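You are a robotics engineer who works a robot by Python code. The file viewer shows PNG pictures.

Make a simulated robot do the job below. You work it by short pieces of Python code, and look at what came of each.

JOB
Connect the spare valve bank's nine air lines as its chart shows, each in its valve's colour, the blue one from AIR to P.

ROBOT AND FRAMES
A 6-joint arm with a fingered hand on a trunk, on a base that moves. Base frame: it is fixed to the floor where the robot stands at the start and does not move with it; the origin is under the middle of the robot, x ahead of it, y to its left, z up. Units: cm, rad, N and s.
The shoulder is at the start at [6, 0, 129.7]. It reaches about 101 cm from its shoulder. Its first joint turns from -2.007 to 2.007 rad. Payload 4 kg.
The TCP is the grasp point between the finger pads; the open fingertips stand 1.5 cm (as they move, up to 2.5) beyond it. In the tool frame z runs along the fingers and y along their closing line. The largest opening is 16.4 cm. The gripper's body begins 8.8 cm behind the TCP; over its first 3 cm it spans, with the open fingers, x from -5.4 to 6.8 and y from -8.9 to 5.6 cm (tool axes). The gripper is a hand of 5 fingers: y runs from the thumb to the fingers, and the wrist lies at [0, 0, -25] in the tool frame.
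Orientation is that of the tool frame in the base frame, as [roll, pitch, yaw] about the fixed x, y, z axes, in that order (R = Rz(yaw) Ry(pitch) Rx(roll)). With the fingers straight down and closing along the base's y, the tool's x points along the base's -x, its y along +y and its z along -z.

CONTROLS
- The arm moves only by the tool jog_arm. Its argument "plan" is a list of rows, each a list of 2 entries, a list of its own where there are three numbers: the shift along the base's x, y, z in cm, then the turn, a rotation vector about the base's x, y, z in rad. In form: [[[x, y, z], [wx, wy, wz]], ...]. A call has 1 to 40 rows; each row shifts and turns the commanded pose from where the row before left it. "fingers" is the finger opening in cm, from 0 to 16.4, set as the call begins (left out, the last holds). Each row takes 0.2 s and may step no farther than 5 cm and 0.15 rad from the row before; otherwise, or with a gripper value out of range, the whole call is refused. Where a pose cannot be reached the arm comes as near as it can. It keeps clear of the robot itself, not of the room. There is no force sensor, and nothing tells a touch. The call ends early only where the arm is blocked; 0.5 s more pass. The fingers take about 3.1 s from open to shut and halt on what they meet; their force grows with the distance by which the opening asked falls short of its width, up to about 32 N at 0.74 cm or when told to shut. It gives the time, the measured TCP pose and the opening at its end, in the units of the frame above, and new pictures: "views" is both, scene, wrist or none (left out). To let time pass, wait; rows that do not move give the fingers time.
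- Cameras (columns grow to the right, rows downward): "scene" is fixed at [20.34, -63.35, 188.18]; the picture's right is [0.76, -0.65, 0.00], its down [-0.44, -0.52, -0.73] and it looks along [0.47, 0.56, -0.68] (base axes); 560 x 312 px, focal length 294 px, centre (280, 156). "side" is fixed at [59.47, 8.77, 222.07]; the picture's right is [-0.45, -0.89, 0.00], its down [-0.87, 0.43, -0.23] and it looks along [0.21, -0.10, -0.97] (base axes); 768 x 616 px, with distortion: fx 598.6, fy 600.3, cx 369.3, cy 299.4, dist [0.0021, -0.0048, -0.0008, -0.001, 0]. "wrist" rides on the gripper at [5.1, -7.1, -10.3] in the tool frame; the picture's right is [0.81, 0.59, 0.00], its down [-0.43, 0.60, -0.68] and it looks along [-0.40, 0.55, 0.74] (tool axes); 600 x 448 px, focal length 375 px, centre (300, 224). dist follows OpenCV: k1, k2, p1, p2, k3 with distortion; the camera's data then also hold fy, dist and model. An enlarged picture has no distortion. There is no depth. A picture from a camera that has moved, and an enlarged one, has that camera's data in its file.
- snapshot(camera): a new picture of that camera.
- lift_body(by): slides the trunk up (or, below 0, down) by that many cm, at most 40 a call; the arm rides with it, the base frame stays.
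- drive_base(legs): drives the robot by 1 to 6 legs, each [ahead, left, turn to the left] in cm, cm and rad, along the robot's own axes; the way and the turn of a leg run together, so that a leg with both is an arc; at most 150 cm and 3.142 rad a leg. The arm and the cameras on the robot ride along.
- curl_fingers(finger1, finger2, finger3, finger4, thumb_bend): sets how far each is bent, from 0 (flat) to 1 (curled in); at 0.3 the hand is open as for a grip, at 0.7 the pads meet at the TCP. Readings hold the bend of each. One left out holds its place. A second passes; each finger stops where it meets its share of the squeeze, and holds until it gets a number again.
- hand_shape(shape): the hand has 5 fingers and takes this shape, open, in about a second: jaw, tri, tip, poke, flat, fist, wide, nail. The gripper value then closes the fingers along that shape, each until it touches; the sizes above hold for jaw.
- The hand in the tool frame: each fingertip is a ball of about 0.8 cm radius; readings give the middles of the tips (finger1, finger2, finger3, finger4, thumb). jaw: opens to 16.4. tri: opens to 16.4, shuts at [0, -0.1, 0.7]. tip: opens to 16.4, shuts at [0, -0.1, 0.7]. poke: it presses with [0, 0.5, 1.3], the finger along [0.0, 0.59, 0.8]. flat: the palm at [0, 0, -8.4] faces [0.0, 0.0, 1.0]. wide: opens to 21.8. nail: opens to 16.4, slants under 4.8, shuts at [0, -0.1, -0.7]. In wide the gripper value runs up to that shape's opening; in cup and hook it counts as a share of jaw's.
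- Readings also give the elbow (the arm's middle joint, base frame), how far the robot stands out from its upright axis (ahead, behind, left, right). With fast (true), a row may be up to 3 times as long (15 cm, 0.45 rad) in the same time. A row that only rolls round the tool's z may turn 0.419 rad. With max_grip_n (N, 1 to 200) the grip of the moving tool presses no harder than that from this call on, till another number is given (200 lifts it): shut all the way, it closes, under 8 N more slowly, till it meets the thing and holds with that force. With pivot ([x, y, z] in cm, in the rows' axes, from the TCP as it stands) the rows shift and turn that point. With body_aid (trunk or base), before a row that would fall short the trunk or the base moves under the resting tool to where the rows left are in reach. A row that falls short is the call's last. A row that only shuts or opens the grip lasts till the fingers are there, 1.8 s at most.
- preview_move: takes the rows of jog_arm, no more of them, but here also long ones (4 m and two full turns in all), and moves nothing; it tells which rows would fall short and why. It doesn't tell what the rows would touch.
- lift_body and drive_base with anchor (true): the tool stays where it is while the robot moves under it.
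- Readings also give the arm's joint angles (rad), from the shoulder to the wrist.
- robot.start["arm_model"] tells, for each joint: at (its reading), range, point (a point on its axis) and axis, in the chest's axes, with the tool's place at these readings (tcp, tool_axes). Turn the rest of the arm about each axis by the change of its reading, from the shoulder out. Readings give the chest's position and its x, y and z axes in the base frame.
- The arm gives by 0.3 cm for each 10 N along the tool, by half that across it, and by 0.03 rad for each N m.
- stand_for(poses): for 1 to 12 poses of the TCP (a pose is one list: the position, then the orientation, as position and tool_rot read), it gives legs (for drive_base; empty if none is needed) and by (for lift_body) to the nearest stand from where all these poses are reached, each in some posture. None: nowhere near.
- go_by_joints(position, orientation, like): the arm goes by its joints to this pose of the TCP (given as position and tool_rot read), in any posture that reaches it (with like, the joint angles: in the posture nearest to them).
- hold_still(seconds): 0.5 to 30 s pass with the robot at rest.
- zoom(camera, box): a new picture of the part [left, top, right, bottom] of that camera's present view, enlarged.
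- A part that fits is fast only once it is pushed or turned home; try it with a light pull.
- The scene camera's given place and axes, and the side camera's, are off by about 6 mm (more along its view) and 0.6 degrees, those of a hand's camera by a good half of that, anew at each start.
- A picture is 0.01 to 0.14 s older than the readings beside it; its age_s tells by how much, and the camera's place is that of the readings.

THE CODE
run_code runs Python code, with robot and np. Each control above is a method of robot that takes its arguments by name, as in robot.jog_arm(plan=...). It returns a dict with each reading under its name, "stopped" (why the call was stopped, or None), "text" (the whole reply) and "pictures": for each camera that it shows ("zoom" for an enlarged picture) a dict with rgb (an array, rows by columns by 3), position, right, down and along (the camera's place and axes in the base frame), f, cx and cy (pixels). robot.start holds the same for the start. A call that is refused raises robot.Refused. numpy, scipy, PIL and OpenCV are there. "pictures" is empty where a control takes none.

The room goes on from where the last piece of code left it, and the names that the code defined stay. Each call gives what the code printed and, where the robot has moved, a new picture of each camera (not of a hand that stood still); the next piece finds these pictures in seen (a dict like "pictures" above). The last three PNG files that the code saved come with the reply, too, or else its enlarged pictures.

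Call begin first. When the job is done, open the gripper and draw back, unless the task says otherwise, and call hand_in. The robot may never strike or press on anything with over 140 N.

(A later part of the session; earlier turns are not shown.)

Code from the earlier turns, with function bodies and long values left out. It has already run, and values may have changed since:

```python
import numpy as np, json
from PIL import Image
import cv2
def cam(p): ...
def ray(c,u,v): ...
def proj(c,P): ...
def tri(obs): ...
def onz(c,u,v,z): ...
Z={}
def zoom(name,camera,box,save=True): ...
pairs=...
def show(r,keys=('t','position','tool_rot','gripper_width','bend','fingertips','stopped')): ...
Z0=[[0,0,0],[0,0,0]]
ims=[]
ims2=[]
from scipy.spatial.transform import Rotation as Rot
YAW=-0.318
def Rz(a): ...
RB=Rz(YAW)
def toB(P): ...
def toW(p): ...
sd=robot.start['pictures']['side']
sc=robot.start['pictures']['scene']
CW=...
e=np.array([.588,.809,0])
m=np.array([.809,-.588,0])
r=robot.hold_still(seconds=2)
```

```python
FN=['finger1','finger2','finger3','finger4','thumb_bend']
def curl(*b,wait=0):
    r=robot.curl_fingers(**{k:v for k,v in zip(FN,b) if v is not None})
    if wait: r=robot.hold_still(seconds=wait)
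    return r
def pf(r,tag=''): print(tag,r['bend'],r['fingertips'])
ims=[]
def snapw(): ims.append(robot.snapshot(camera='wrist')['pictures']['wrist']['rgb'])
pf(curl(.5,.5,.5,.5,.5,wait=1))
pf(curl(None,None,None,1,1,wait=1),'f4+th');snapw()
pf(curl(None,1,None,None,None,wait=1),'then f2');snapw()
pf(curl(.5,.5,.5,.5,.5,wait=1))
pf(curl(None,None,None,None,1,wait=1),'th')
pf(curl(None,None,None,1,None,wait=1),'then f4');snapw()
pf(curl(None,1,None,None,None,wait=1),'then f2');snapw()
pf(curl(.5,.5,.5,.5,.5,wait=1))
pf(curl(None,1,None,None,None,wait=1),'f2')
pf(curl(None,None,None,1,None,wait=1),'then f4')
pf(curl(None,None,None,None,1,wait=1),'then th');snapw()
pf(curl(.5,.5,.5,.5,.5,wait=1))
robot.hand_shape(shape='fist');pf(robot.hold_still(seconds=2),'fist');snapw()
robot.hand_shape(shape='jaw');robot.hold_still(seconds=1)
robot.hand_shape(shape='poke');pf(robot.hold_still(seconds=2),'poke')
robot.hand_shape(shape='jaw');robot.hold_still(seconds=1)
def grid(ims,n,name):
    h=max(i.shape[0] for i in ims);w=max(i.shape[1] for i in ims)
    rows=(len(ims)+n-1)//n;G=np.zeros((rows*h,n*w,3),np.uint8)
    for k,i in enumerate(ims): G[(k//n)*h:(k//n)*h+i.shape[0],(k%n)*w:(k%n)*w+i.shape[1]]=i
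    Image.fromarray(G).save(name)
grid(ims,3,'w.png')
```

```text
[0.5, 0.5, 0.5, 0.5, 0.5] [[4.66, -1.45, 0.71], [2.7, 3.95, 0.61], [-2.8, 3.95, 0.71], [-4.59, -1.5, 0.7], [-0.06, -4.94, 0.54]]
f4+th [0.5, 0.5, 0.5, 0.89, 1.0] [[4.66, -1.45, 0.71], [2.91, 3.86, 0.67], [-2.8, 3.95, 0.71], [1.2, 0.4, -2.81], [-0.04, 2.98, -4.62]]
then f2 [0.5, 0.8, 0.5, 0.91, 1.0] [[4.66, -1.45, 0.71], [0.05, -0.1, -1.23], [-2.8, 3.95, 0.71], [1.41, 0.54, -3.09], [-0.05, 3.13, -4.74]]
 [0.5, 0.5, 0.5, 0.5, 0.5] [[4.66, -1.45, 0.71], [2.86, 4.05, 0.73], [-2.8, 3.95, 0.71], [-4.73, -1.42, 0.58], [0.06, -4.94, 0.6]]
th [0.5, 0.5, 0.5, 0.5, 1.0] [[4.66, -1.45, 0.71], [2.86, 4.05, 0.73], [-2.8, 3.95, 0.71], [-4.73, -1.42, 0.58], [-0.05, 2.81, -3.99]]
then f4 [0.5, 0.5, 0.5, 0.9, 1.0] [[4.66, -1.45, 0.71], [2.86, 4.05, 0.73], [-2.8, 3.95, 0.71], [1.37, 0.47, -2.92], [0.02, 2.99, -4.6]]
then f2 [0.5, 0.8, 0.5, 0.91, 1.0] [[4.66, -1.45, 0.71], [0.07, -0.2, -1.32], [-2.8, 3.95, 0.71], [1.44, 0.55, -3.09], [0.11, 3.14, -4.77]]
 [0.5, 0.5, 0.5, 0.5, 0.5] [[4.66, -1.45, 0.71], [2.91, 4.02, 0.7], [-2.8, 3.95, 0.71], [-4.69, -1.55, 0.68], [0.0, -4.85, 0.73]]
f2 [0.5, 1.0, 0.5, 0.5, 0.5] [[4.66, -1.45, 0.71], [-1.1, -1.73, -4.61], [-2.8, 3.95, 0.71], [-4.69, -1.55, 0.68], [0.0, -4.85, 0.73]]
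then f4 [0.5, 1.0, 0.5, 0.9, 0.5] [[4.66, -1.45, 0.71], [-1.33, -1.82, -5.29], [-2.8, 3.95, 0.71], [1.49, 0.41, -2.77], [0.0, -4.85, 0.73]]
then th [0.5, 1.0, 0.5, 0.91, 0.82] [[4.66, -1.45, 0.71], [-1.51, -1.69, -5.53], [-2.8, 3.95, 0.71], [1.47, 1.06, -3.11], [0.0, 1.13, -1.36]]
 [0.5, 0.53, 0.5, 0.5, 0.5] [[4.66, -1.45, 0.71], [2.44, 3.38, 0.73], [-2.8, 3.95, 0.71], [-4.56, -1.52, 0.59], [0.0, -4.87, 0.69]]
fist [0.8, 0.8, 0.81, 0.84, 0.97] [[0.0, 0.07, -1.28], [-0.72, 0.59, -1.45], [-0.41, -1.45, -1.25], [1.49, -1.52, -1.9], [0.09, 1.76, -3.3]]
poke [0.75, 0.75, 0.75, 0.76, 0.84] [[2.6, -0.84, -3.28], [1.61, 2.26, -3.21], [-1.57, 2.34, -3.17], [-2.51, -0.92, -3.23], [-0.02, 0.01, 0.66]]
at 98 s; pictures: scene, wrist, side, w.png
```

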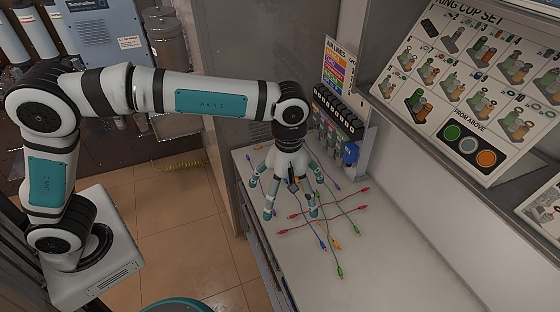

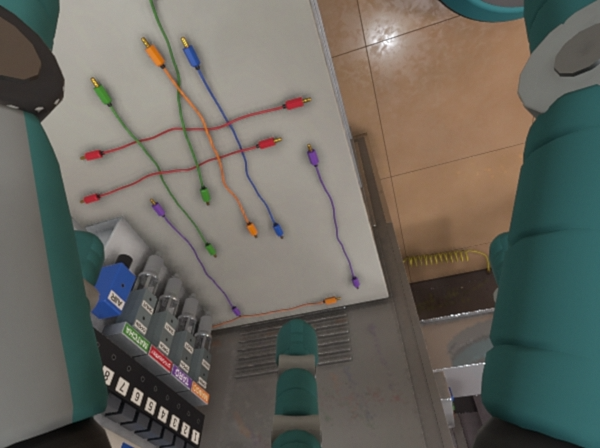

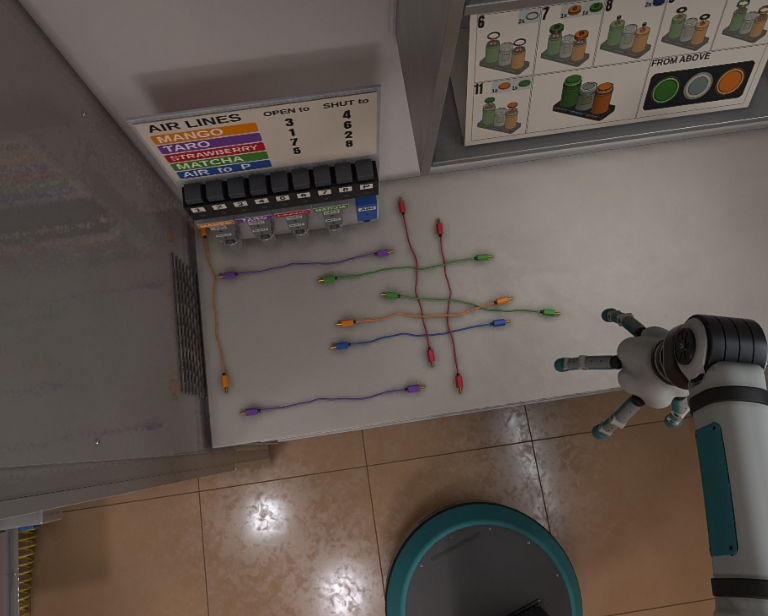

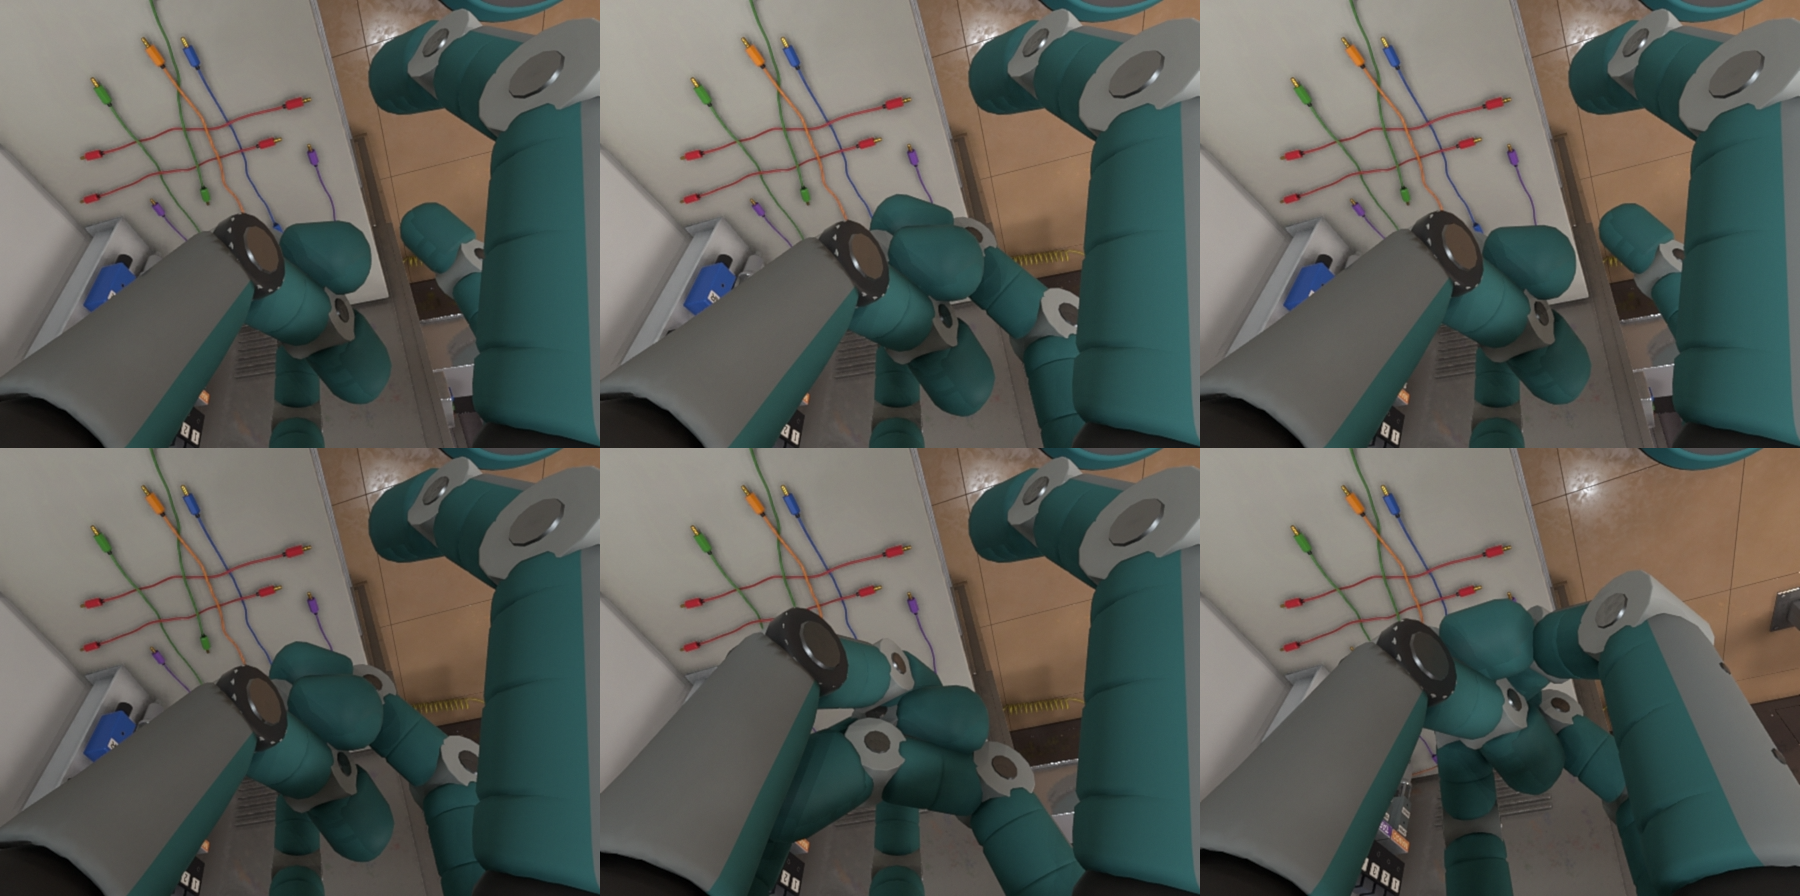

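```python
AM=robot.start['arm_model']
AT=np.array(AM['at']);PT=np.array(AM['point']);AX=np.array(AM['axis']);RG=np.array(AM['range'])
TCP0=np.array(AM['tcp']);R0=np.array(AM['tool_axes']).T
JI=[0,1,3,4,5,6]
def fk(q,chest=None,pts=False):
    R=np.eye(3);t=np.zeros(3);P=[]
    for i in JI:
        P.append(R@PT[i]+t)
        Ri=Rot.from_rotvec(AX[i]/np.linalg.norm(AX[i])*(q[i]-AT[i])).as_matrix()
        t=R@(PT[i]-Ri@PT[i])+t;R=R@Ri
    p=R@TCP0+t;Rt=R@R0;P=np.array(P)
    if chest is not None:
        p=chest[1]@p+chest[0];Rt=chest[1]@Rt;P=P@chest[1].T+chest[0]
    return (p,Rt,P) if pts else (p,Rt)
def ik(p,R,q0,chest):
    q=np.array(q0,float)
    for it in range(60):
        pp,RR=fk(q,chest)
        e=np.r_[(p-pp)/30,Rot.from_matrix(R@RR.T).as_rotvec()]
        if np.linalg.norm(e)<1e-4: break
        J=np.zeros((6,6));Rc=chest[1];tc=chest[0]
        for k,i in enumerate(JI):
            a=Rc@AX[i];o=Rc@PT[i]+tc
            J[:3,k]=np.cross(a,pp-o)/30;J[3:,k]=a
            Ri=Rot.from_rotvec(AX[i]/np.linalg.norm(AX[i])*(q[i]-AT[i])).as_matrix()
            tc=Rc@(PT[i]-Ri@PT[i])+tc;Rc=Rc@Ri
        dq=J.T@np.linalg.solve(J@J.T+1e-4*np.eye(6),e)
        dq*=min(1,0.3/np.abs(dq).max())
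        q[JI]+=dq;q=np.clip(q,RG[:,0],RG[:,1])
    return q,np.linalg.norm(e)
UT=np.array([np.cos(np.radians(234)),np.sin(np.radians(234)),0]);RT=np.cross([0,0,1],UT)
HT=np.c_[UT,RT,[0,0,1]]
def oriB(psi,theta,lean=0):
    # heading psi (deg, bank frame), tilt theta from vertical, lean: roll about the plug axis (+ = wrist to the right)
    th=np.radians(theta)
    f=np.array([1.,0,0]);up=np.array([0,0,1.])
    z=np.sin(th)*f-np.cos(th)*up;u=np.cos(th)*f+np.sin(th)*up
    return Rz(np.radians(psi))@Rot.from_euler('x',np.radians(lean)).as_matrix()@np.c_[u,np.cross(z,u),z]@HT.T
for base in [(20,8,129.7),(20,8,115),(22,0,125),(20,15,115)]:
    ch=(np.array(base,float),np.eye(3));print('base',base)
    for nm,p,R in [('s1',(98,52.7,113.3),oriB(0,42)),('sP',(98,20.7,113.3),oriB(0,42)),('mS',(98,50,98),oriB(0,42)),('air',(98,20.7,102),oriB(0,42)),
        ('pk1',(75,10,87.5),oriB(0,42)),('pk2',(80,45,87.5),oriB(0,42)),('pk3',(75,20,87.5),oriB(-45,42)),('pk4',(75,-5,87.5),oriB(-90,42)),('v1',(70,50,87.5),oriB(0,0)),('v2',(90,40,87.5),oriB(0,0)),('v3',(65,5,87.5),oriB(0,0))]:
        q,e=ik(np.array(p,float),R,[-.4,.5,0,1.3,-.8,.6,-1.5],ch);print('  ',nm,q.round(2),round(e,3))
```

```text
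base (20, 8, 129.7)
   s1 [-0.68  1.04  0.    0.93 -0.72  0.69 -1.38] 0.0
   sP [-0.23  0.63  0.    1.67 -0.89  0.19 -1.46] 0.0
   mS [-0.65  1.24  0.    0.97 -0.96  0.51 -1.1 ] 0.0
   air [-0.23  0.85  0.    1.64 -1.97  0.16 -0.37] 0.0
   pk1 [-0.06  0.96  0.    2.26 -2.86  0.81  0.64] 0.257
   pk2 [-0.78  1.11  0.    1.63 -1.88  0.52  0.05] 0.0
   pk3 [-0.57  1.02  0.    1.91 -1.55  0.71  0.32] 0.0
   pk4 [-0.08  1.07  0.    1.75 -1.17  0.81  0.18] 0.0
   v1 [-0.76  1.1   0.    1.39  0.    0.65 -1.75] 0.0
   v2 [-0.46  1.42  0.    0.72  0.    1.   -2.05] 0.0
   v3 [ 0.08  0.8   0.    2.16  0.    0.18 -2.59] 0.0
base (20, 8, 115)
   s1 [-0.68  0.93  0.    0.77 -0.56  0.91 -1.61] 0.0
   sP [-0.23  0.44  0.    1.57 -0.36  0.44 -2.02] 0.0
   mS [-0.65  0.99  0.    1.05 -0.76  0.63 -1.34] 0.0
   air [-0.23  0.58  0.    1.66 -0.69  0.24 -1.67] 0.0
   pk1 [-0.06  0.47  0.    2.45 -2.86  0.51  0.6 ] 0.21
   pk2 [-0.78  0.76  0.    1.8  -1.56  0.49 -0.33] 0.0
   pk3 [-0.57  0.63  0.    2.09 -1.31  0.74 -0.01] 0.0
   pk4 [-0.08  0.71  0.    1.92 -1.02  0.9  -0.05] 0.0
   v1 [-0.76  0.81  0.    1.5   0.    0.84 -1.75] 0.0
   v2 [-0.46  1.13  0.    0.9   0.    1.12 -2.05] 0.0
   v3 [ 0.08  0.38  0.    2.27  0.    0.49 -2.59] 0.0
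base (22, 0, 125)
   s1 [-0.78  1.21  0.    0.5  -0.61  0.96 -1.49] 0.0
   sP [-0.37  0.57  0.    1.63 -0.81  0.34 -1.45] 0.0
   mS [-0.75  1.3   0.    0.72 -0.79  0.7  -1.25] 0.0
   air [-0.37  0.76  0.    1.64 -1.42  0.25 -0.82] 0.0
   pk1 [-0.32  0.81  0.    2.34 -2.83  0.74  0.63] 0.0
   pk2 [-0.91  1.07  0.    1.52 -1.51  0.56 -0.26] 0.0
   pk3 [-0.73  0.93  0.    1.88 -1.27  0.78  0.14] 0.0
   pk4 [-0.24  0.94  0.    1.85 -1.01  0.87  0.17] 0.0
   v1 [-0.87  1.1   0.    1.22  0.    0.81 -1.64] 0.0
   v2 [-0.57  1.44  0.    0.57  0.    1.14 -1.94] 0.0
   v3 [-0.13  0.64  0.    2.27  0.    0.23 -2.38] 0.0
base (20, 15, 115)
   s1 [-0.6   0.75  0.    1.08 -0.58  0.76 -1.61] 0.0
   sP [-0.1   0.41  0.    1.61 -0.18  0.4  -2.27] 0.0
   mS [-0.56  0.86  0.    1.28 -0.84  0.5  -1.3 ] 0.0
   air [-0.1   0.55  0.    1.7  -0.41  0.17 -2.03] 0.0
   pk1 [ 0.15  0.47  0.    2.47 -2.86  0.54  0.69] 0.516
   pk2 [-0.68  0.69  0.    1.96 -1.83  0.45 -0.12] 0.0
   pk3 [-0.42  0.58  0.    2.19 -1.5   0.68  0.06] 0.0
   pk4 [ 0.07  0.71  0.    1.92 -1.12  0.84 -0.09] 0.0
   v1 [-0.67  0.7   0.    1.69  0.    0.75 -1.84] 0.0
   v2 [-0.37  1.02  0.    1.09  0.    1.03 -2.14] 0.0
   v3 [ 0.25  0.4   0.    2.24  0.    0.5  -2.76] 0.0
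at 98 s; pictures: none, as the robot has not moved
```

```python
P,e=tri([(sd,420,175),(sc,356,89)]);print('shelf corner',toB(P).round(1),e)
P,e=tri([(Z['z1'],20,153),(sc,325,36)]);print('chart TL',toB(P).round(1),e)
zoom('d1','scene',[220,140,330,312])
zoom('d2','wrist',[280,0,480,320])
zoom('d3','wrist',[70,20,230,120])
```

```text
shelf corner [ 91.6  13.6 140. ] [0.65, 0.65]
chart TL [105.3  56.4 140.2] [0.92, 0.92]
at 98 s; pictures: d1.png, d2.png, d3.png
```

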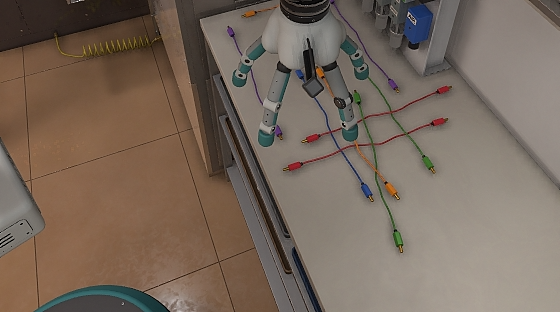

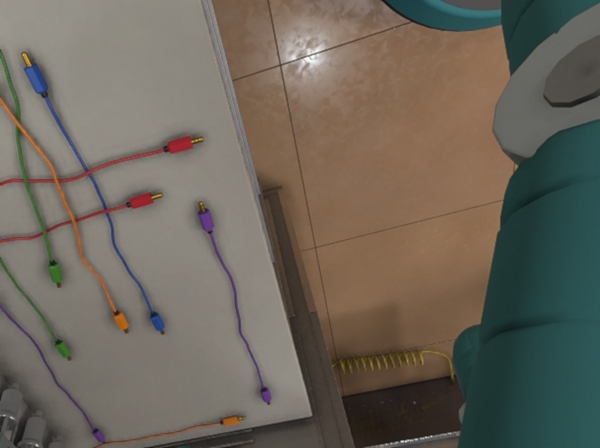

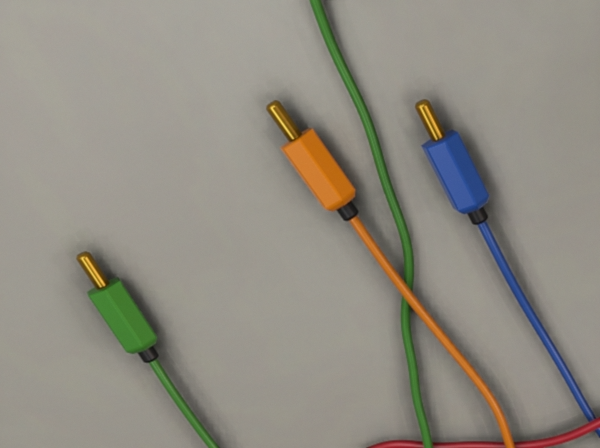

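```python
w=toW([20.5,2,0]);print(w)
r=robot.drive_base(legs=[[0,0,YAW],[20.5,2,0]]);print(r['text'])
r=robot.lift_body(by=-8);print(r['text'])
```

```text
[20.098 -4.51   0.   ]
t: 100.8
position: [60.06, -48.37, 132.98]
tool_rot: [-3.141, -0.001, 2.819]
gripper_width: 16.33
shape: jaw
bend: [0.3, 0.3, 0.3, 0.3, 0.3]
fingertips: [[8.59, -2.8, 0.78], [5.29, 7.35, 0.68], [-5.33, 7.26, 0.69], [-8.47, -2.81, 0.65], [-0.04, -9.03, 0.64]]
joint angles: [0.562, 0.283, 0.0, 1.492, 0.0, 1.365, -2.133]
elbow: [34.31, -16.93, 162.83]
trunk travel left (down, up): [-82.5, 16.5]
robot x, y, heading: [19.72, -4.84, -0.32]
stands out: [61.4, 31.1, 31.4, 38.7]
chest position: [20.14, -4.52, 129.69]
chest axes: [[0.9484, -0.3171, -0.0002], [0.3171, 0.9484, 0.0002], [0.0002, -0.0002, 1.0]]
t: 102.3
position: [60.35, -48.39, 124.99]
tool_rot: [-3.141, -0.002, 2.819]
gripper_width: 16.33
shape: jaw
bend: [0.3, 0.3, 0.3, 0.3, 0.3]
fingertips: [[8.59, -2.8, 0.78], [5.29, 7.35, 0.68], [-5.33, 7.26, 0.69], [-8.47, -2.81, 0.65], [-0.04, -9.03, 0.64]]
joint angles: [0.562, 0.286, 0.0, 1.489, 0.0, 1.367, -2.133]
elbow: [34.21, -17.1, 154.19]
trunk travel left (down, up): [-74.5, 24.5]
robot x, y, heading: [19.73, -4.84, -0.32]
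stands out: [61.6, 31.1, 31.4, 38.7]
chest position: [20.31, -4.62, 121.73]
chest axes: [[0.9484, -0.317, -0.001], [0.317, 0.9484, 0.0001], [0.001, -0.0004, 1.0]]
at 102 s; pictures: scene, wrist, side
```

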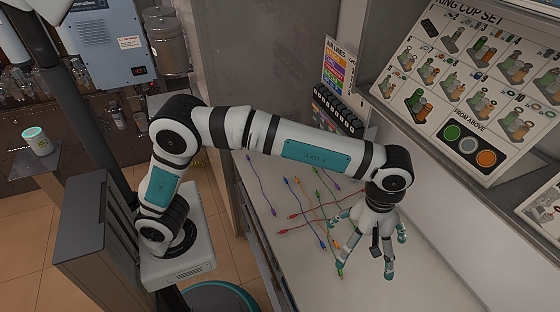

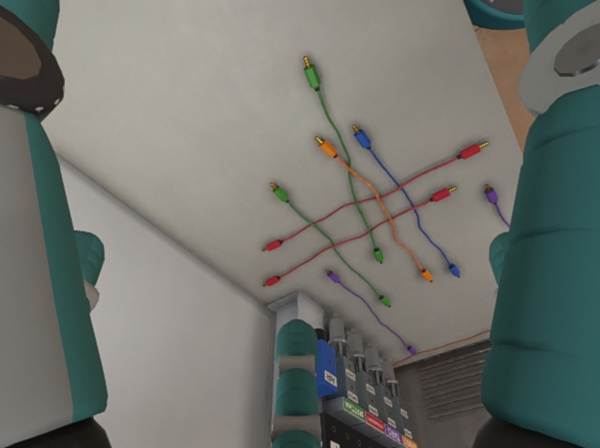

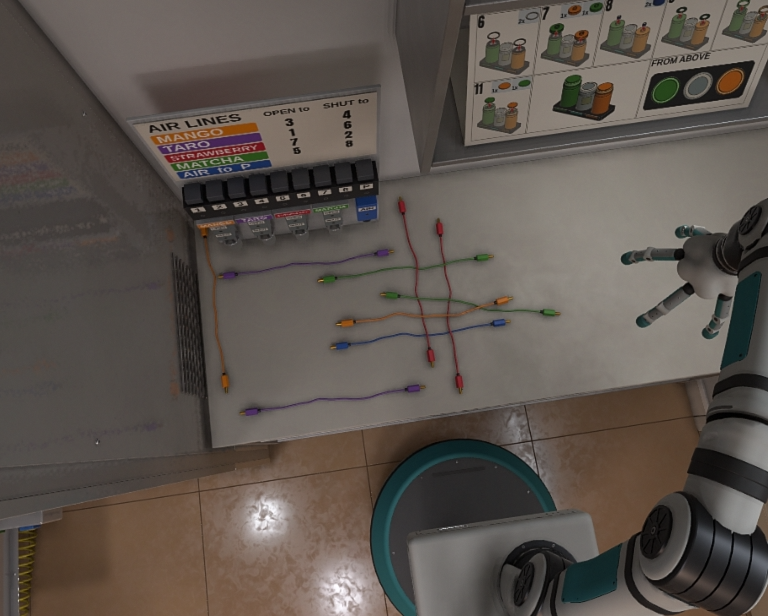

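```python
from scipy.spatial.transform import Slerp
S={}
def upd(r):
    if 'position' in r:
        S['r']=r;S['p']=toB(r['position']);S['R']=RB.T@Rot.from_euler('xyz',r['tool_rot']).as_matrix()
        S['q']=np.array(r['joint angles']);S['chest']=(toB(r['chest position']),RB.T@np.array(r['chest axes']).T)
    return r
def sync(): S['cp']=S['p'].copy();S['cR']=S['R'].copy()
upd(r);sync()
def camB(p):
    c=dict(p)
    for k in ('position','right','down','along'): c[k]=toB(p[k])
    return c
TABLE=86.6;WALL=61.0;FACE=100.3
def boxd(P,lo,hi):
    d=np.maximum(np.array(lo)-P,P-np.array(hi));return np.linalg.norm(np.maximum(d,0))+min(d.max(),0)
def envd(P):
    ds={'table':boxd(P,(57,-200,0),(120,62,TABLE)),'wall':boxd(P,(50,WALL,0),(120,150,220)),'bank':boxd(P,(FACE,18,0),(120,56,121)),
        'chart':boxd(P,(105,17,0),(120,58,142)),'back':115-P[0],'shelf':boxd(P,(91,-200,135),(120,14.5,220))}
    k=min(ds,key=ds.get);return ds[k],k
def clear(q,chest):
    p,R,P=fk(q,chest,True)
    sp=[('palm',p+R@[0,0,-11],5.8),('neck',p+R@[0,0,-17],5.2),('wrist',p+R@[0,0,-25],7.5),('cam',p+R@[5.1,-7.1,-10.8],2.2)]
    for s in (0.25,0.5,0.75,1): sp.append(('fore',P[4]+(P[2]-P[4])*s,7.5))
    out=[(envd(c)[0]-rad,n,envd(c)[1]) for n,c,rad in sp]
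    return min(out)
def path(p0,R0_,p1,R1,step=3.0,astep=0.12,rv=None):
    rv=Rot.from_matrix(R1@R0_.T).as_rotvec() if rv is None else np.array(rv)
    n=int(max(1,np.ceil(np.linalg.norm(p1-p0)/step),np.ceil(np.linalg.norm(rv)/astep)))
    return [((p1-p0)/n,rv/n)]*n
def simulate(rows,p=None,R=None,q=None):
    p=S['cp'].copy() if p is None else p.copy();R=S['cR'].copy() if R is None else R.copy();q=S['q'].copy() if q is None else q.copy()
    worst=(99,);emax=0;jump=0;qs=[]
    for d,w in rows:
        p=p+d;R=Rot.from_rotvec(w).as_matrix()@R
        q2,e=ik(p,R,q,S['chest']);jump=max(jump,np.abs(q2-q).max());q=q2;emax=max(emax,e);qs.append(q)
        worst=min(worst,clear(q,S['chest']))
    return dict(p=p,R=R,q=q,err=emax,jump=jump,clear=worst,j6=min(abs(x[5]) for x in qs))
def send(rows,check=True,minclear=0.3,verbose=False,**kw):
    if check:
        s=simulate(rows)
        if s['err']>2e-3 or s['clear'][0]<minclear or s['jump']>0.9:
            raise RuntimeError('plan refused: '+str({k:s[k] for k in('q','err','jump','clear','j6')}))
    for i in range(0,len(rows),40):
        part=rows[i:i+40]
        r=upd(robot.jog_arm(plan=[[toW(d).round(4).tolist(),toW(w).round(5).tolist()] for d,w in part],**kw))
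        for d,w in part: S['cp']=S['cp']+d;S['cR']=Rot.from_rotvec(w).as_matrix()@S['cR']
        dev=S['p']-S['cp'];adev=Rot.from_matrix(S['R']@S['cR'].T).as_rotvec()
        if verbose or r['stopped'] or np.linalg.norm(dev)>0.5: print('at',S['p'].round(2),'dev',dev.round(2),adev.round(3),'q',S['q'].round(2),r['stopped'])
        if r['stopped']:
            print(r['text']);sync();raise RuntimeError('stopped')
    return r
def goto(p,R=None,step=3.0,astep=0.12,rv=None,**kw):
    R=S['cR'] if R is None else R
    return send(path(S['cp'],S['cR'],np.array(p,float),R,step,astep,rv),**kw)
def rel(d,**kw): return goto(S['cp']+np.array(d,float),**kw)
def curl(*b,wait=0):
    r=upd(robot.curl_fingers(**{k:v for k,v in zip(FN,b) if v is not None}))
    if wait: r=upd(robot.hold_still(seconds=wait))
    return r
def snap(camera='wrist',box=None,name=None):
    r=robot.snapshot(camera=camera) if box is None else robot.zoom(camera=camera,box=[int(round(b)) for b in box])
    c=camB(r['pictures'][camera if box is None else 'zoom']);c['tp']=S['p'].copy();c['tR']=S['R'].copy();c['cp']=S['cp'].copy();c['cR']=S['cR'].copy();c['cam']=camera
    if name: Image.fromarray(c['rgb']).save(name+'.png');Z[name]=c
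    return c
print(S['p'],S['q'],fk(S['q'],S['chest'])[0])
curl(0.1,0.1,0.1,0.1,0.1)
goto([72,-5,118],oriB(-30,0),verbose=True)
goto([76,22,114],oriB(-10,42),verbose=True)
print(S['q'],fk(S['q'],S['chest'])[0])
```

```text
[ 72.454 -27.094 124.99 ] [ 0.562  0.286  0.     1.489  0.     1.367 -2.133] [ 72.29  -27.052 125.093]
at [ 71.71  -5.   118.01] dev [-0.29  0.    0.01] [ 0.003 -0.002  0.001] q [ 0.15  0.1   0.    1.91  0.    1.14 -2.15] None
at [ 75.71  22.16 113.96] dev [-0.29  0.16 -0.04] [ 0.001 -0.005 -0.003] q [-0.62  0.09  0.    2.21 -1.11  0.56 -0.83] None
[-0.616  0.087  0.     2.21  -1.107  0.559 -0.834] [ 75.664  22.014 114.037]
at 109 s; pictures: scene, wrist, side
```

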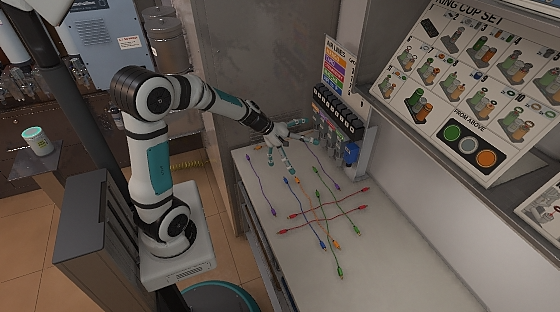

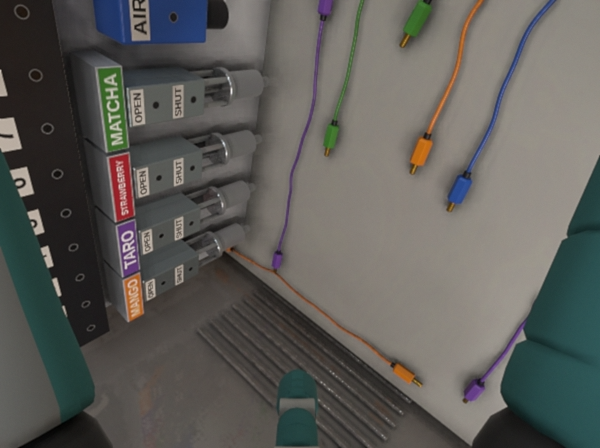

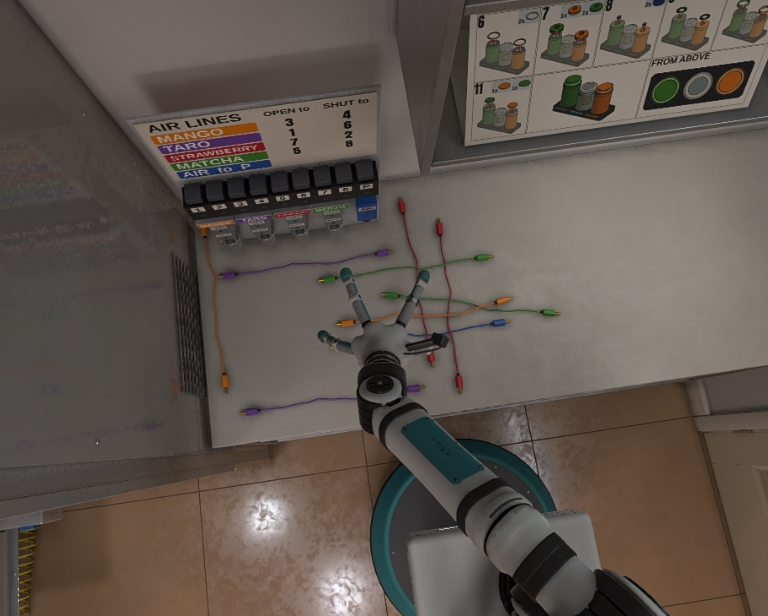

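```python
S['cp']=S['cp']+np.array([-0.29,0.08,0])
w0=snap()
s1=camB(Z['z1'])
H0={}
obs={'1':((226,418),(90,329)),'2':((283,410),(86,304)),'3':((340,402),(80,278)),'4':((396,394),(73,247)),'5':((452,387),(66,213)),'6':((508,379),(57,175)),'7':((564,371),(47,129)),'8':((620,363),(35,75)),'P':((676,355),(18,12)),
'MO':((273,463),(163,282)),'TO':((376,448),(161,236)),'SO':((480,434),(159,178)),'GO':((580,421),(156,104)),'MS':((287,482),(196,266)),'TS':((389,468),(195,223)),'SS':((488,453),(194,168)),'GS':((587,439),(194,100)),'AIR':((678,413),(174,18))}
for k,(a,b) in obs.items():
    H0[k],e=tri([(s1,*a),(w0,*b)]);print(k,H0[k].round(2),e)
V=[w0]
poses=[([82,26,110],oriB(-20,60)),([84,34,108],oriB(-25,70)),([84,40,112],oriB(-15,62)),([85,30,104],oriB(-30,75,-20)),([84,20,106],oriB(-35,70)),([84,24,116],oriB(-10,55,20))]
for p,R in poses:
    try:
        goto(p,R,verbose=True);V.append(snap())
    except RuntimeError as ex: print(ex)
grid([v['rgb'] for v in V[1:]],3,'w.png')
```

```text
1 [100.21  52.55 114.04] [0.19, 0.19]
2 [100.31  48.6  113.86] [0.2, 0.2]
3 [100.28  44.61 113.91] [0.24, 0.24]
4 [100.37  40.65 113.88] [0.2, 0.2]
5 [100.35  36.71 113.84] [0.2, 0.2]
6 [100.34  32.78 113.9 ] [0.24, 0.24]
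7 [100.41  28.81 113.85] [0.24, 0.24]
8 [100.49  24.82 113.82] [0.22, 0.22]
P [100.46  20.85 113.99] [0.24, 0.24]
MO [100.32  51.46 104.61] [0.01, 0.01]
TO [100.25  43.69 104.73] [0.12, 0.12]
SO [100.18  35.84 104.75] [0.2, 0.2]
GO [100.25  28.16 104.64] [0.11, 0.11]
MS [100.5   51.64  99.49] [0.14, 0.14]
TS [100.14  43.58 100.2 ] [0.26, 0.26]
SS [100.15  35.78 100.49] [0.27, 0.27]
GS [100.13  28.03 100.67] [0.32, 0.32]
AIR [100.58  20.83 102.48] [0.36, 0.36]
at [ 82.05  25.88 109.99] dev [ 0.05 -0.12 -0.01] [-0.004  0.     0.003] q [-0.73  0.45  0.    2.02 -1.59  0.87 -0.17] None
at [ 84.05  33.98 107.98] dev [ 0.05 -0.02 -0.02] [-0.001  0.004 -0.   ] q [-0.86  0.73  0.    1.72 -1.55  1.13 -0.12] None
at [ 84.03  39.9  112.09] dev [ 0.03 -0.1   0.09] [-0.003 -0.001  0.003] q [-0.88  0.62  0.    1.68 -1.45  0.94 -0.36] None
at [ 85.15  29.79 103.9 ] dev [ 0.15 -0.21 -0.1 ] [ 0.002 -0.006  0.002] q [-0.83  0.9   0.    1.62 -1.54  1.29 -0.37] None
at [ 84.29  19.88 105.84] dev [ 0.29 -0.12 -0.16] [ 0.001 -0.003  0.003] q [-0.69  0.67  0.    1.92 -1.62  1.13  0.05] None
at [ 83.98  24.01 116.05] dev [-0.02  0.01  0.05] [-0.005 -0.003  0.002] q [-0.52  0.2   0.    2.17 -1.99  0.42  0.18] None
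at 117 s; pictures: scene, wrist, side, w.png
```

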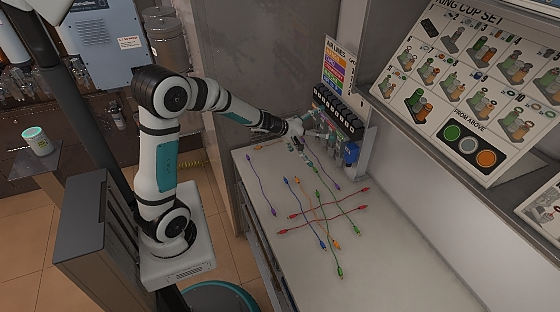

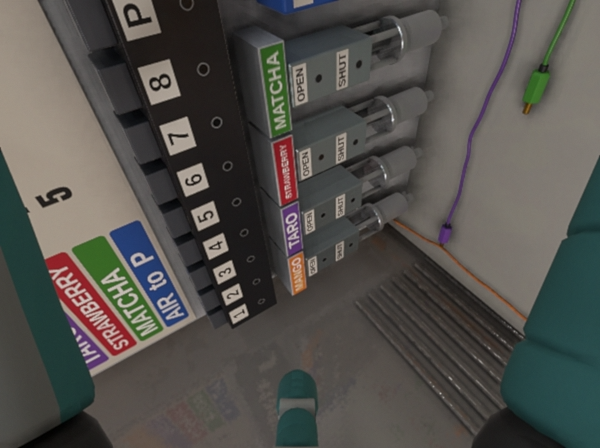

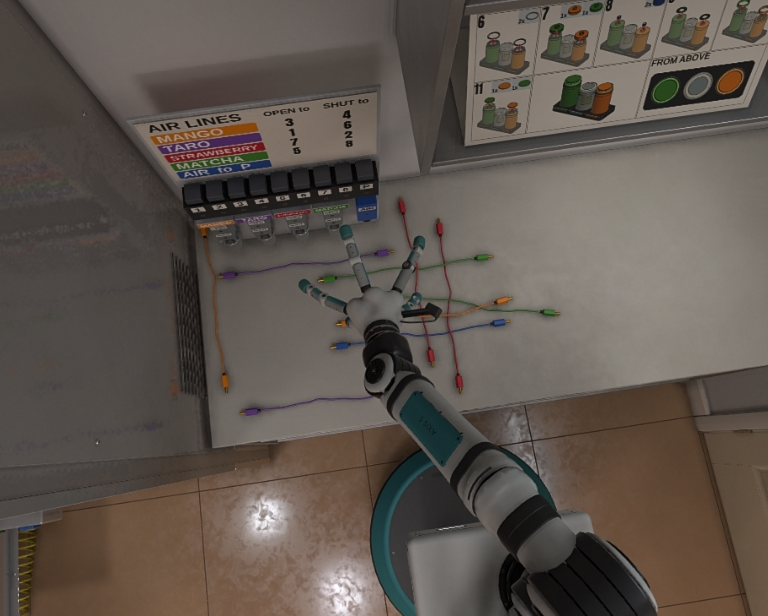

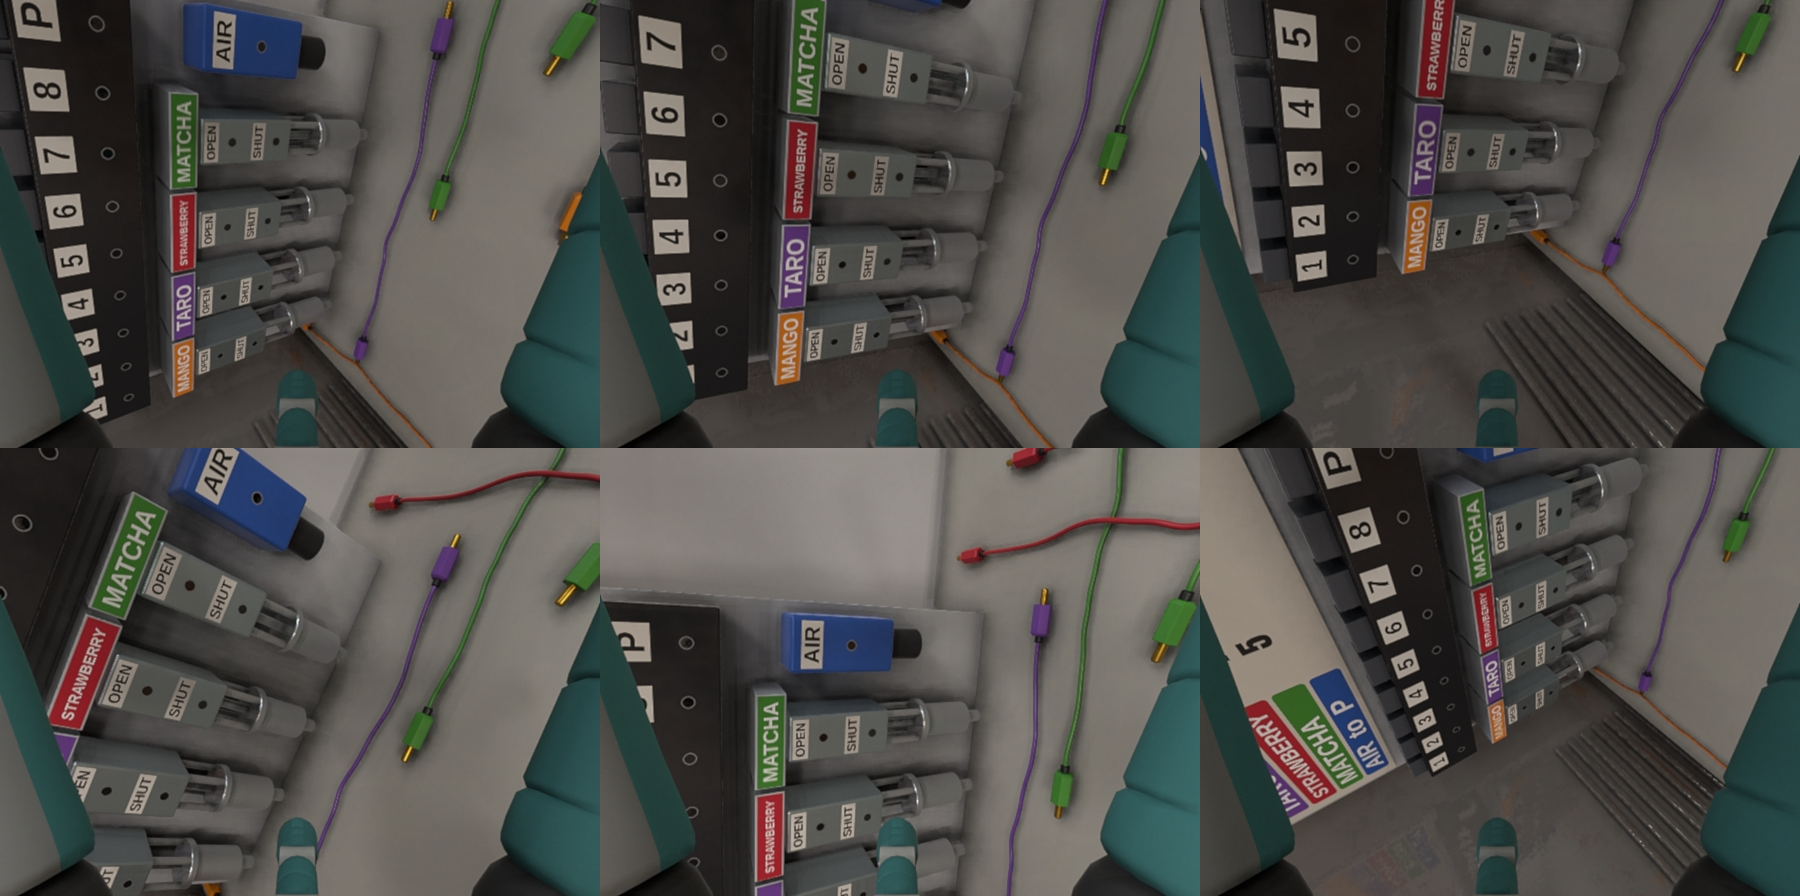

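```python
def projN(c,P):
    d=np.asarray(P,float)-c['position'];z=d@c['along']
    return np.stack([c['cx']+c['f']*(d@c['right'])/z-0.5, c['cy']+c.get('fy',c['f'])*(d@c['down'])/z-0.5],-1),z
def rect(c,O,a,b,w,h,res,img=None):
    # sample plane O + x*a + y*b ; returns image, x right, y down, centred on O
    xs=(np.arange(int(round(w/res)))-(round(w/res)-1)/2)*res;ys=(np.arange(int(round(h/res)))-(round(h/res)-1)/2)*res
    P=np.array(O,float)+xs[None,:,None]*np.array(a,float)+ys[:,None,None]*np.array(b,float)
    uv,z=projN(c,P);uv[z<=0]=-10
    return cv2.remap(c['rgb'] if img is None else img,uv[...,0].astype('f4'),uv[...,1].astype('f4'),cv2.INTER_CUBIC,borderMode=cv2.BORDER_CONSTANT)
FA=np.array([0,-1.,0]);FB=np.array([0,0,-1.])
ims=[]
for v in V[1:6]: ims.append(rect(v,[FACE,37,107],FA,FB,40,24,0.06))
grid(ims,2,'r.png')
c=snap('wrist',[170,30,370,180],'zz')
```

```text
at 117 s; pictures: r.png, zz.png
```

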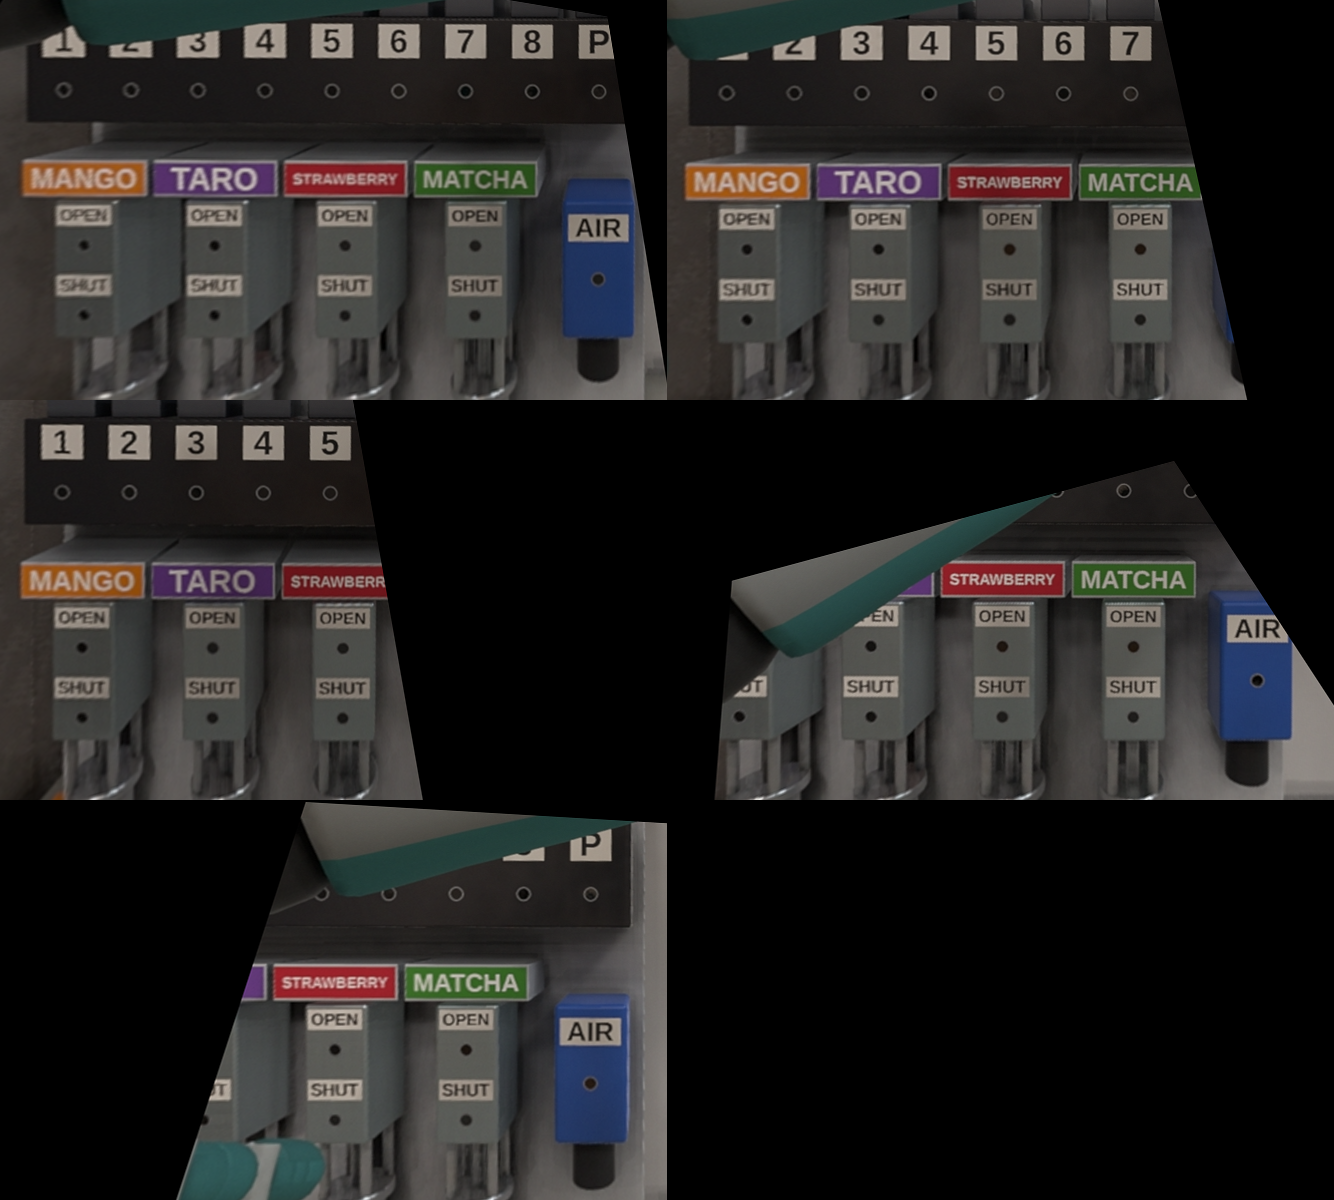

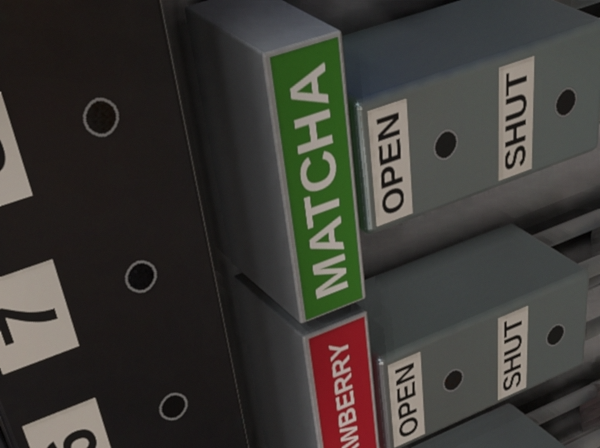

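```python
def tipsclear(p,R,rho=11.5):
    return min(envd(p+R@np.array([rho*np.cos(a),rho*np.sin(a),0]))[0] for a in np.radians([-18,54,126,198,270]))
rng=np.random.default_rng(1)
camt=np.array([5.1,-7.1,-10.3]);alt=np.array([-.399,.549,.735])
def lookpose(R,target,dist):
    return np.array(target)-R@alt*dist-R@camt
cands=[(-20,60,50),(-10,75,80),(0,80,100),(-20,70,25),(-45,60,-20),(-55,60,-45),(-60,45,-20),(-70,20,0),(-90,10,0),(-120,10,0),(-60,40,10),(-35,65,0)]
for psi,th,ln in cands:
    R=oriB(psi,th,ln);print((psi,th,ln),(R@alt).round(2),end=' ')
    p=lookpose(R,[FACE,33,106],33)
    rows=path(S['cp'],S['cR'],p,R);s=simulate(rows)
    print(p.round(1),s['q'].round(2),round(s['err'],3),s['clear'],round(tipsclear(p,R),1))
```

```text
(-20, 60, 50) [0.79 0.6  0.14] [ 85.3  20.9 102.8] [-0.46  0.61  0.    2.23 -2.69  0.97  1.44] 0.0 (np.float64(12.68883364182297), 'cam', 'table') 5.9
(-10, 75, 80) [0.73 0.38 0.57] [86.4 25.5 94.5] [-0.55  1.06  0.    1.97 -2.67  1.41  1.98] 0.02 (np.float64(-1.7214561534699273), 'cam', 'table') -3.4
(0, 80, 100) [0.69 0.22 0.69] [87.3 28.8 92.1] [-0.56  1.19  0.    1.84 -2.76  1.41  2.33] 0.114 (np.float64(-6.934178088310344), 'cam', 'table') -4.7
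(-20, 70, 25) [ 0.85  0.52 -0.13] [ 84.   22.5 108.4] [-0.64  0.51  0.    2.16 -2.13  0.97  0.68] 0.0 (np.float64(18.760132178145355), 'palm', 'shelf') 12.0
(-45, 60, -20) [ 0.67 -0.08 -0.74] [ 87.2  34.  120.4] [-0.82  0.89  0.    0.98 -1.04  1.41 -0.97] 0.261 (np.float64(0.8556104879797104), 'wrist', 'wall') 5.8
(-55, 60, -45) [ 0.36 -0.4  -0.84] [ 93.2  40.2 122.7] [-0.86  1.35  0.    0.13 -1.07  1.41 -1.62] 0.793 (np.float64(-5.331101340772165), 'wrist', 'wall') 0.6
(-60, 45, -20) [ 0.51 -0.13 -0.85] [ 90.1  35.1 122.5] [-0.77  1.28  0.    0.03 -0.82  1.41 -1.22] 0.752 (np.float64(0.6970653567827867), 'wrist', 'wall') 3.3
(-70, 20, 0) [ 0.63  0.17 -0.76] [ 87.8  29.4 120.5] [-0.55  0.78  0.    0.88 -0.34  1.41 -0.73] 0.177 (np.float64(10.058758066630087), 'palm', 'bank') 3.4
(-90, 10, 0) [ 0.65  0.08 -0.76] [ 87.3  31.3 120.5] [-0.51  0.84  0.    0.74 -0.15  1.41 -0.44] 0.297 (np.float64(9.214220004348984), 'palm', 'chart') 2.1
(-120, 10, 0) [ 0.6  -0.25 -0.76] [ 88.2  38.  120.5] [-0.57  1.2   0.    0.03 -0.09  1.41  0.1 ] 0.687 (np.float64(6.197335543941816), 'palm', 'chart') 0.9
(-60, 40, 10) [ 0.81  0.11 -0.58] [ 84.3  30.4 116.9] [-0.72  0.61  0.    1.37 -0.76  1.25 -0.4 ] 0.0 (np.float64(10.809021578696147), 'wrist', 'wall') 7.7
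(-35, 65, 0) [ 0.84  0.2  -0.5 ] [ 83.9  28.6 115.7] [-0.8   0.56  0.    1.71 -1.32  1.17 -0.32] 0.0 (np.float64(11.912394359303406), 'wrist', 'wall') 9.8
at 117 s; pictures: none, as the robot has not moved
```

```python
goto([78,24,114],oriB(-15,55,10))
poses=[([82,21,106],oriB(-20,60,50)),([82,22.5,108.4],oriB(-20,70,25)),([82,28.6,115.7],oriB(-35,65,0)),([82,30,114],oriB(-60,40,10)),([80,30,108],oriB(-70,20,0)),
       ([78,32,106],oriB(-95,0,0)),([78,40,106],oriB(-130,0,0)),([78,25,106],oriB(-60,0,0)),([78,12,106],oriB(-30,10,0)),([78,12,108],oriB(-5,42,0))]
for p,R in poses:
    try:
        assert tipsclear(np.array(p),R)>3
        goto(p,R,verbose=True,minclear=3);robot.hold_still(seconds=0.5);V.append(snap())
    except Exception as ex: print('skip',p,ex)
grid([v['rgb'] for v in V[7:]],4,'w.png')
```

```text
at [ 82.01  21.04 106.01] dev [0.01 0.04 0.01] [-0.001 -0.    -0.004] q [-0.51  0.48  0.    2.34 -2.63  0.96  1.41] None
at [ 81.96  22.37 108.38] dev [-0.04 -0.13 -0.02] [0.    0.003 0.001] q [-0.67  0.48  0.    2.22 -2.11  0.99  0.7 ] None
at [ 82.06  28.67 115.61] dev [ 0.06  0.07 -0.09] [-0.     0.002  0.   ] q [-0.82  0.53  0.    1.77 -1.32  1.18 -0.3 ] None
at [ 82.04  29.86 113.96] dev [ 0.04 -0.14 -0.04] [-0.002 -0.006  0.005] q [-0.74  0.58  0.    1.5  -0.79  1.2  -0.32] None
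at [ 80.02  29.91 107.96] dev [ 0.02 -0.09 -0.04] [ 0.    -0.006  0.001] q [-0.62  0.65  0.    1.42 -0.37  1.18 -0.51] None
at [ 78.13  31.88 106.07] dev [ 0.13 -0.12  0.07] [-0.003 -0.    -0.001] q [-0.53  0.59  0.    1.53 -0.    1.02 -0.33] None
at [ 78.19  40.   105.88] dev [ 0.19  0.   -0.12] [-0.004  0.003 -0.002] q [-0.64  0.71  0.    1.32  0.    1.1   0.39] None
at [ 78.02  24.88 106.05] dev [ 0.02 -0.12  0.05] [ 0.004 -0.003  0.001] q [-0.42  0.51  0.    1.66  0.    0.97 -1.05] None
at [ 78.31  11.87 106.2 ] dev [ 0.31 -0.13  0.2 ] [-0.     0.     0.004] q [-0.25  0.35  0.    1.92 -0.18  0.76 -1.63] None
at [ 78.05  11.92 108.04] dev [ 0.05 -0.08  0.04] [0.006 0.003 0.003] q [-0.32  0.13  0.    2.34 -1.68  0.26 -0.52] None
at 141 s; pictures: scene, wrist, side
```

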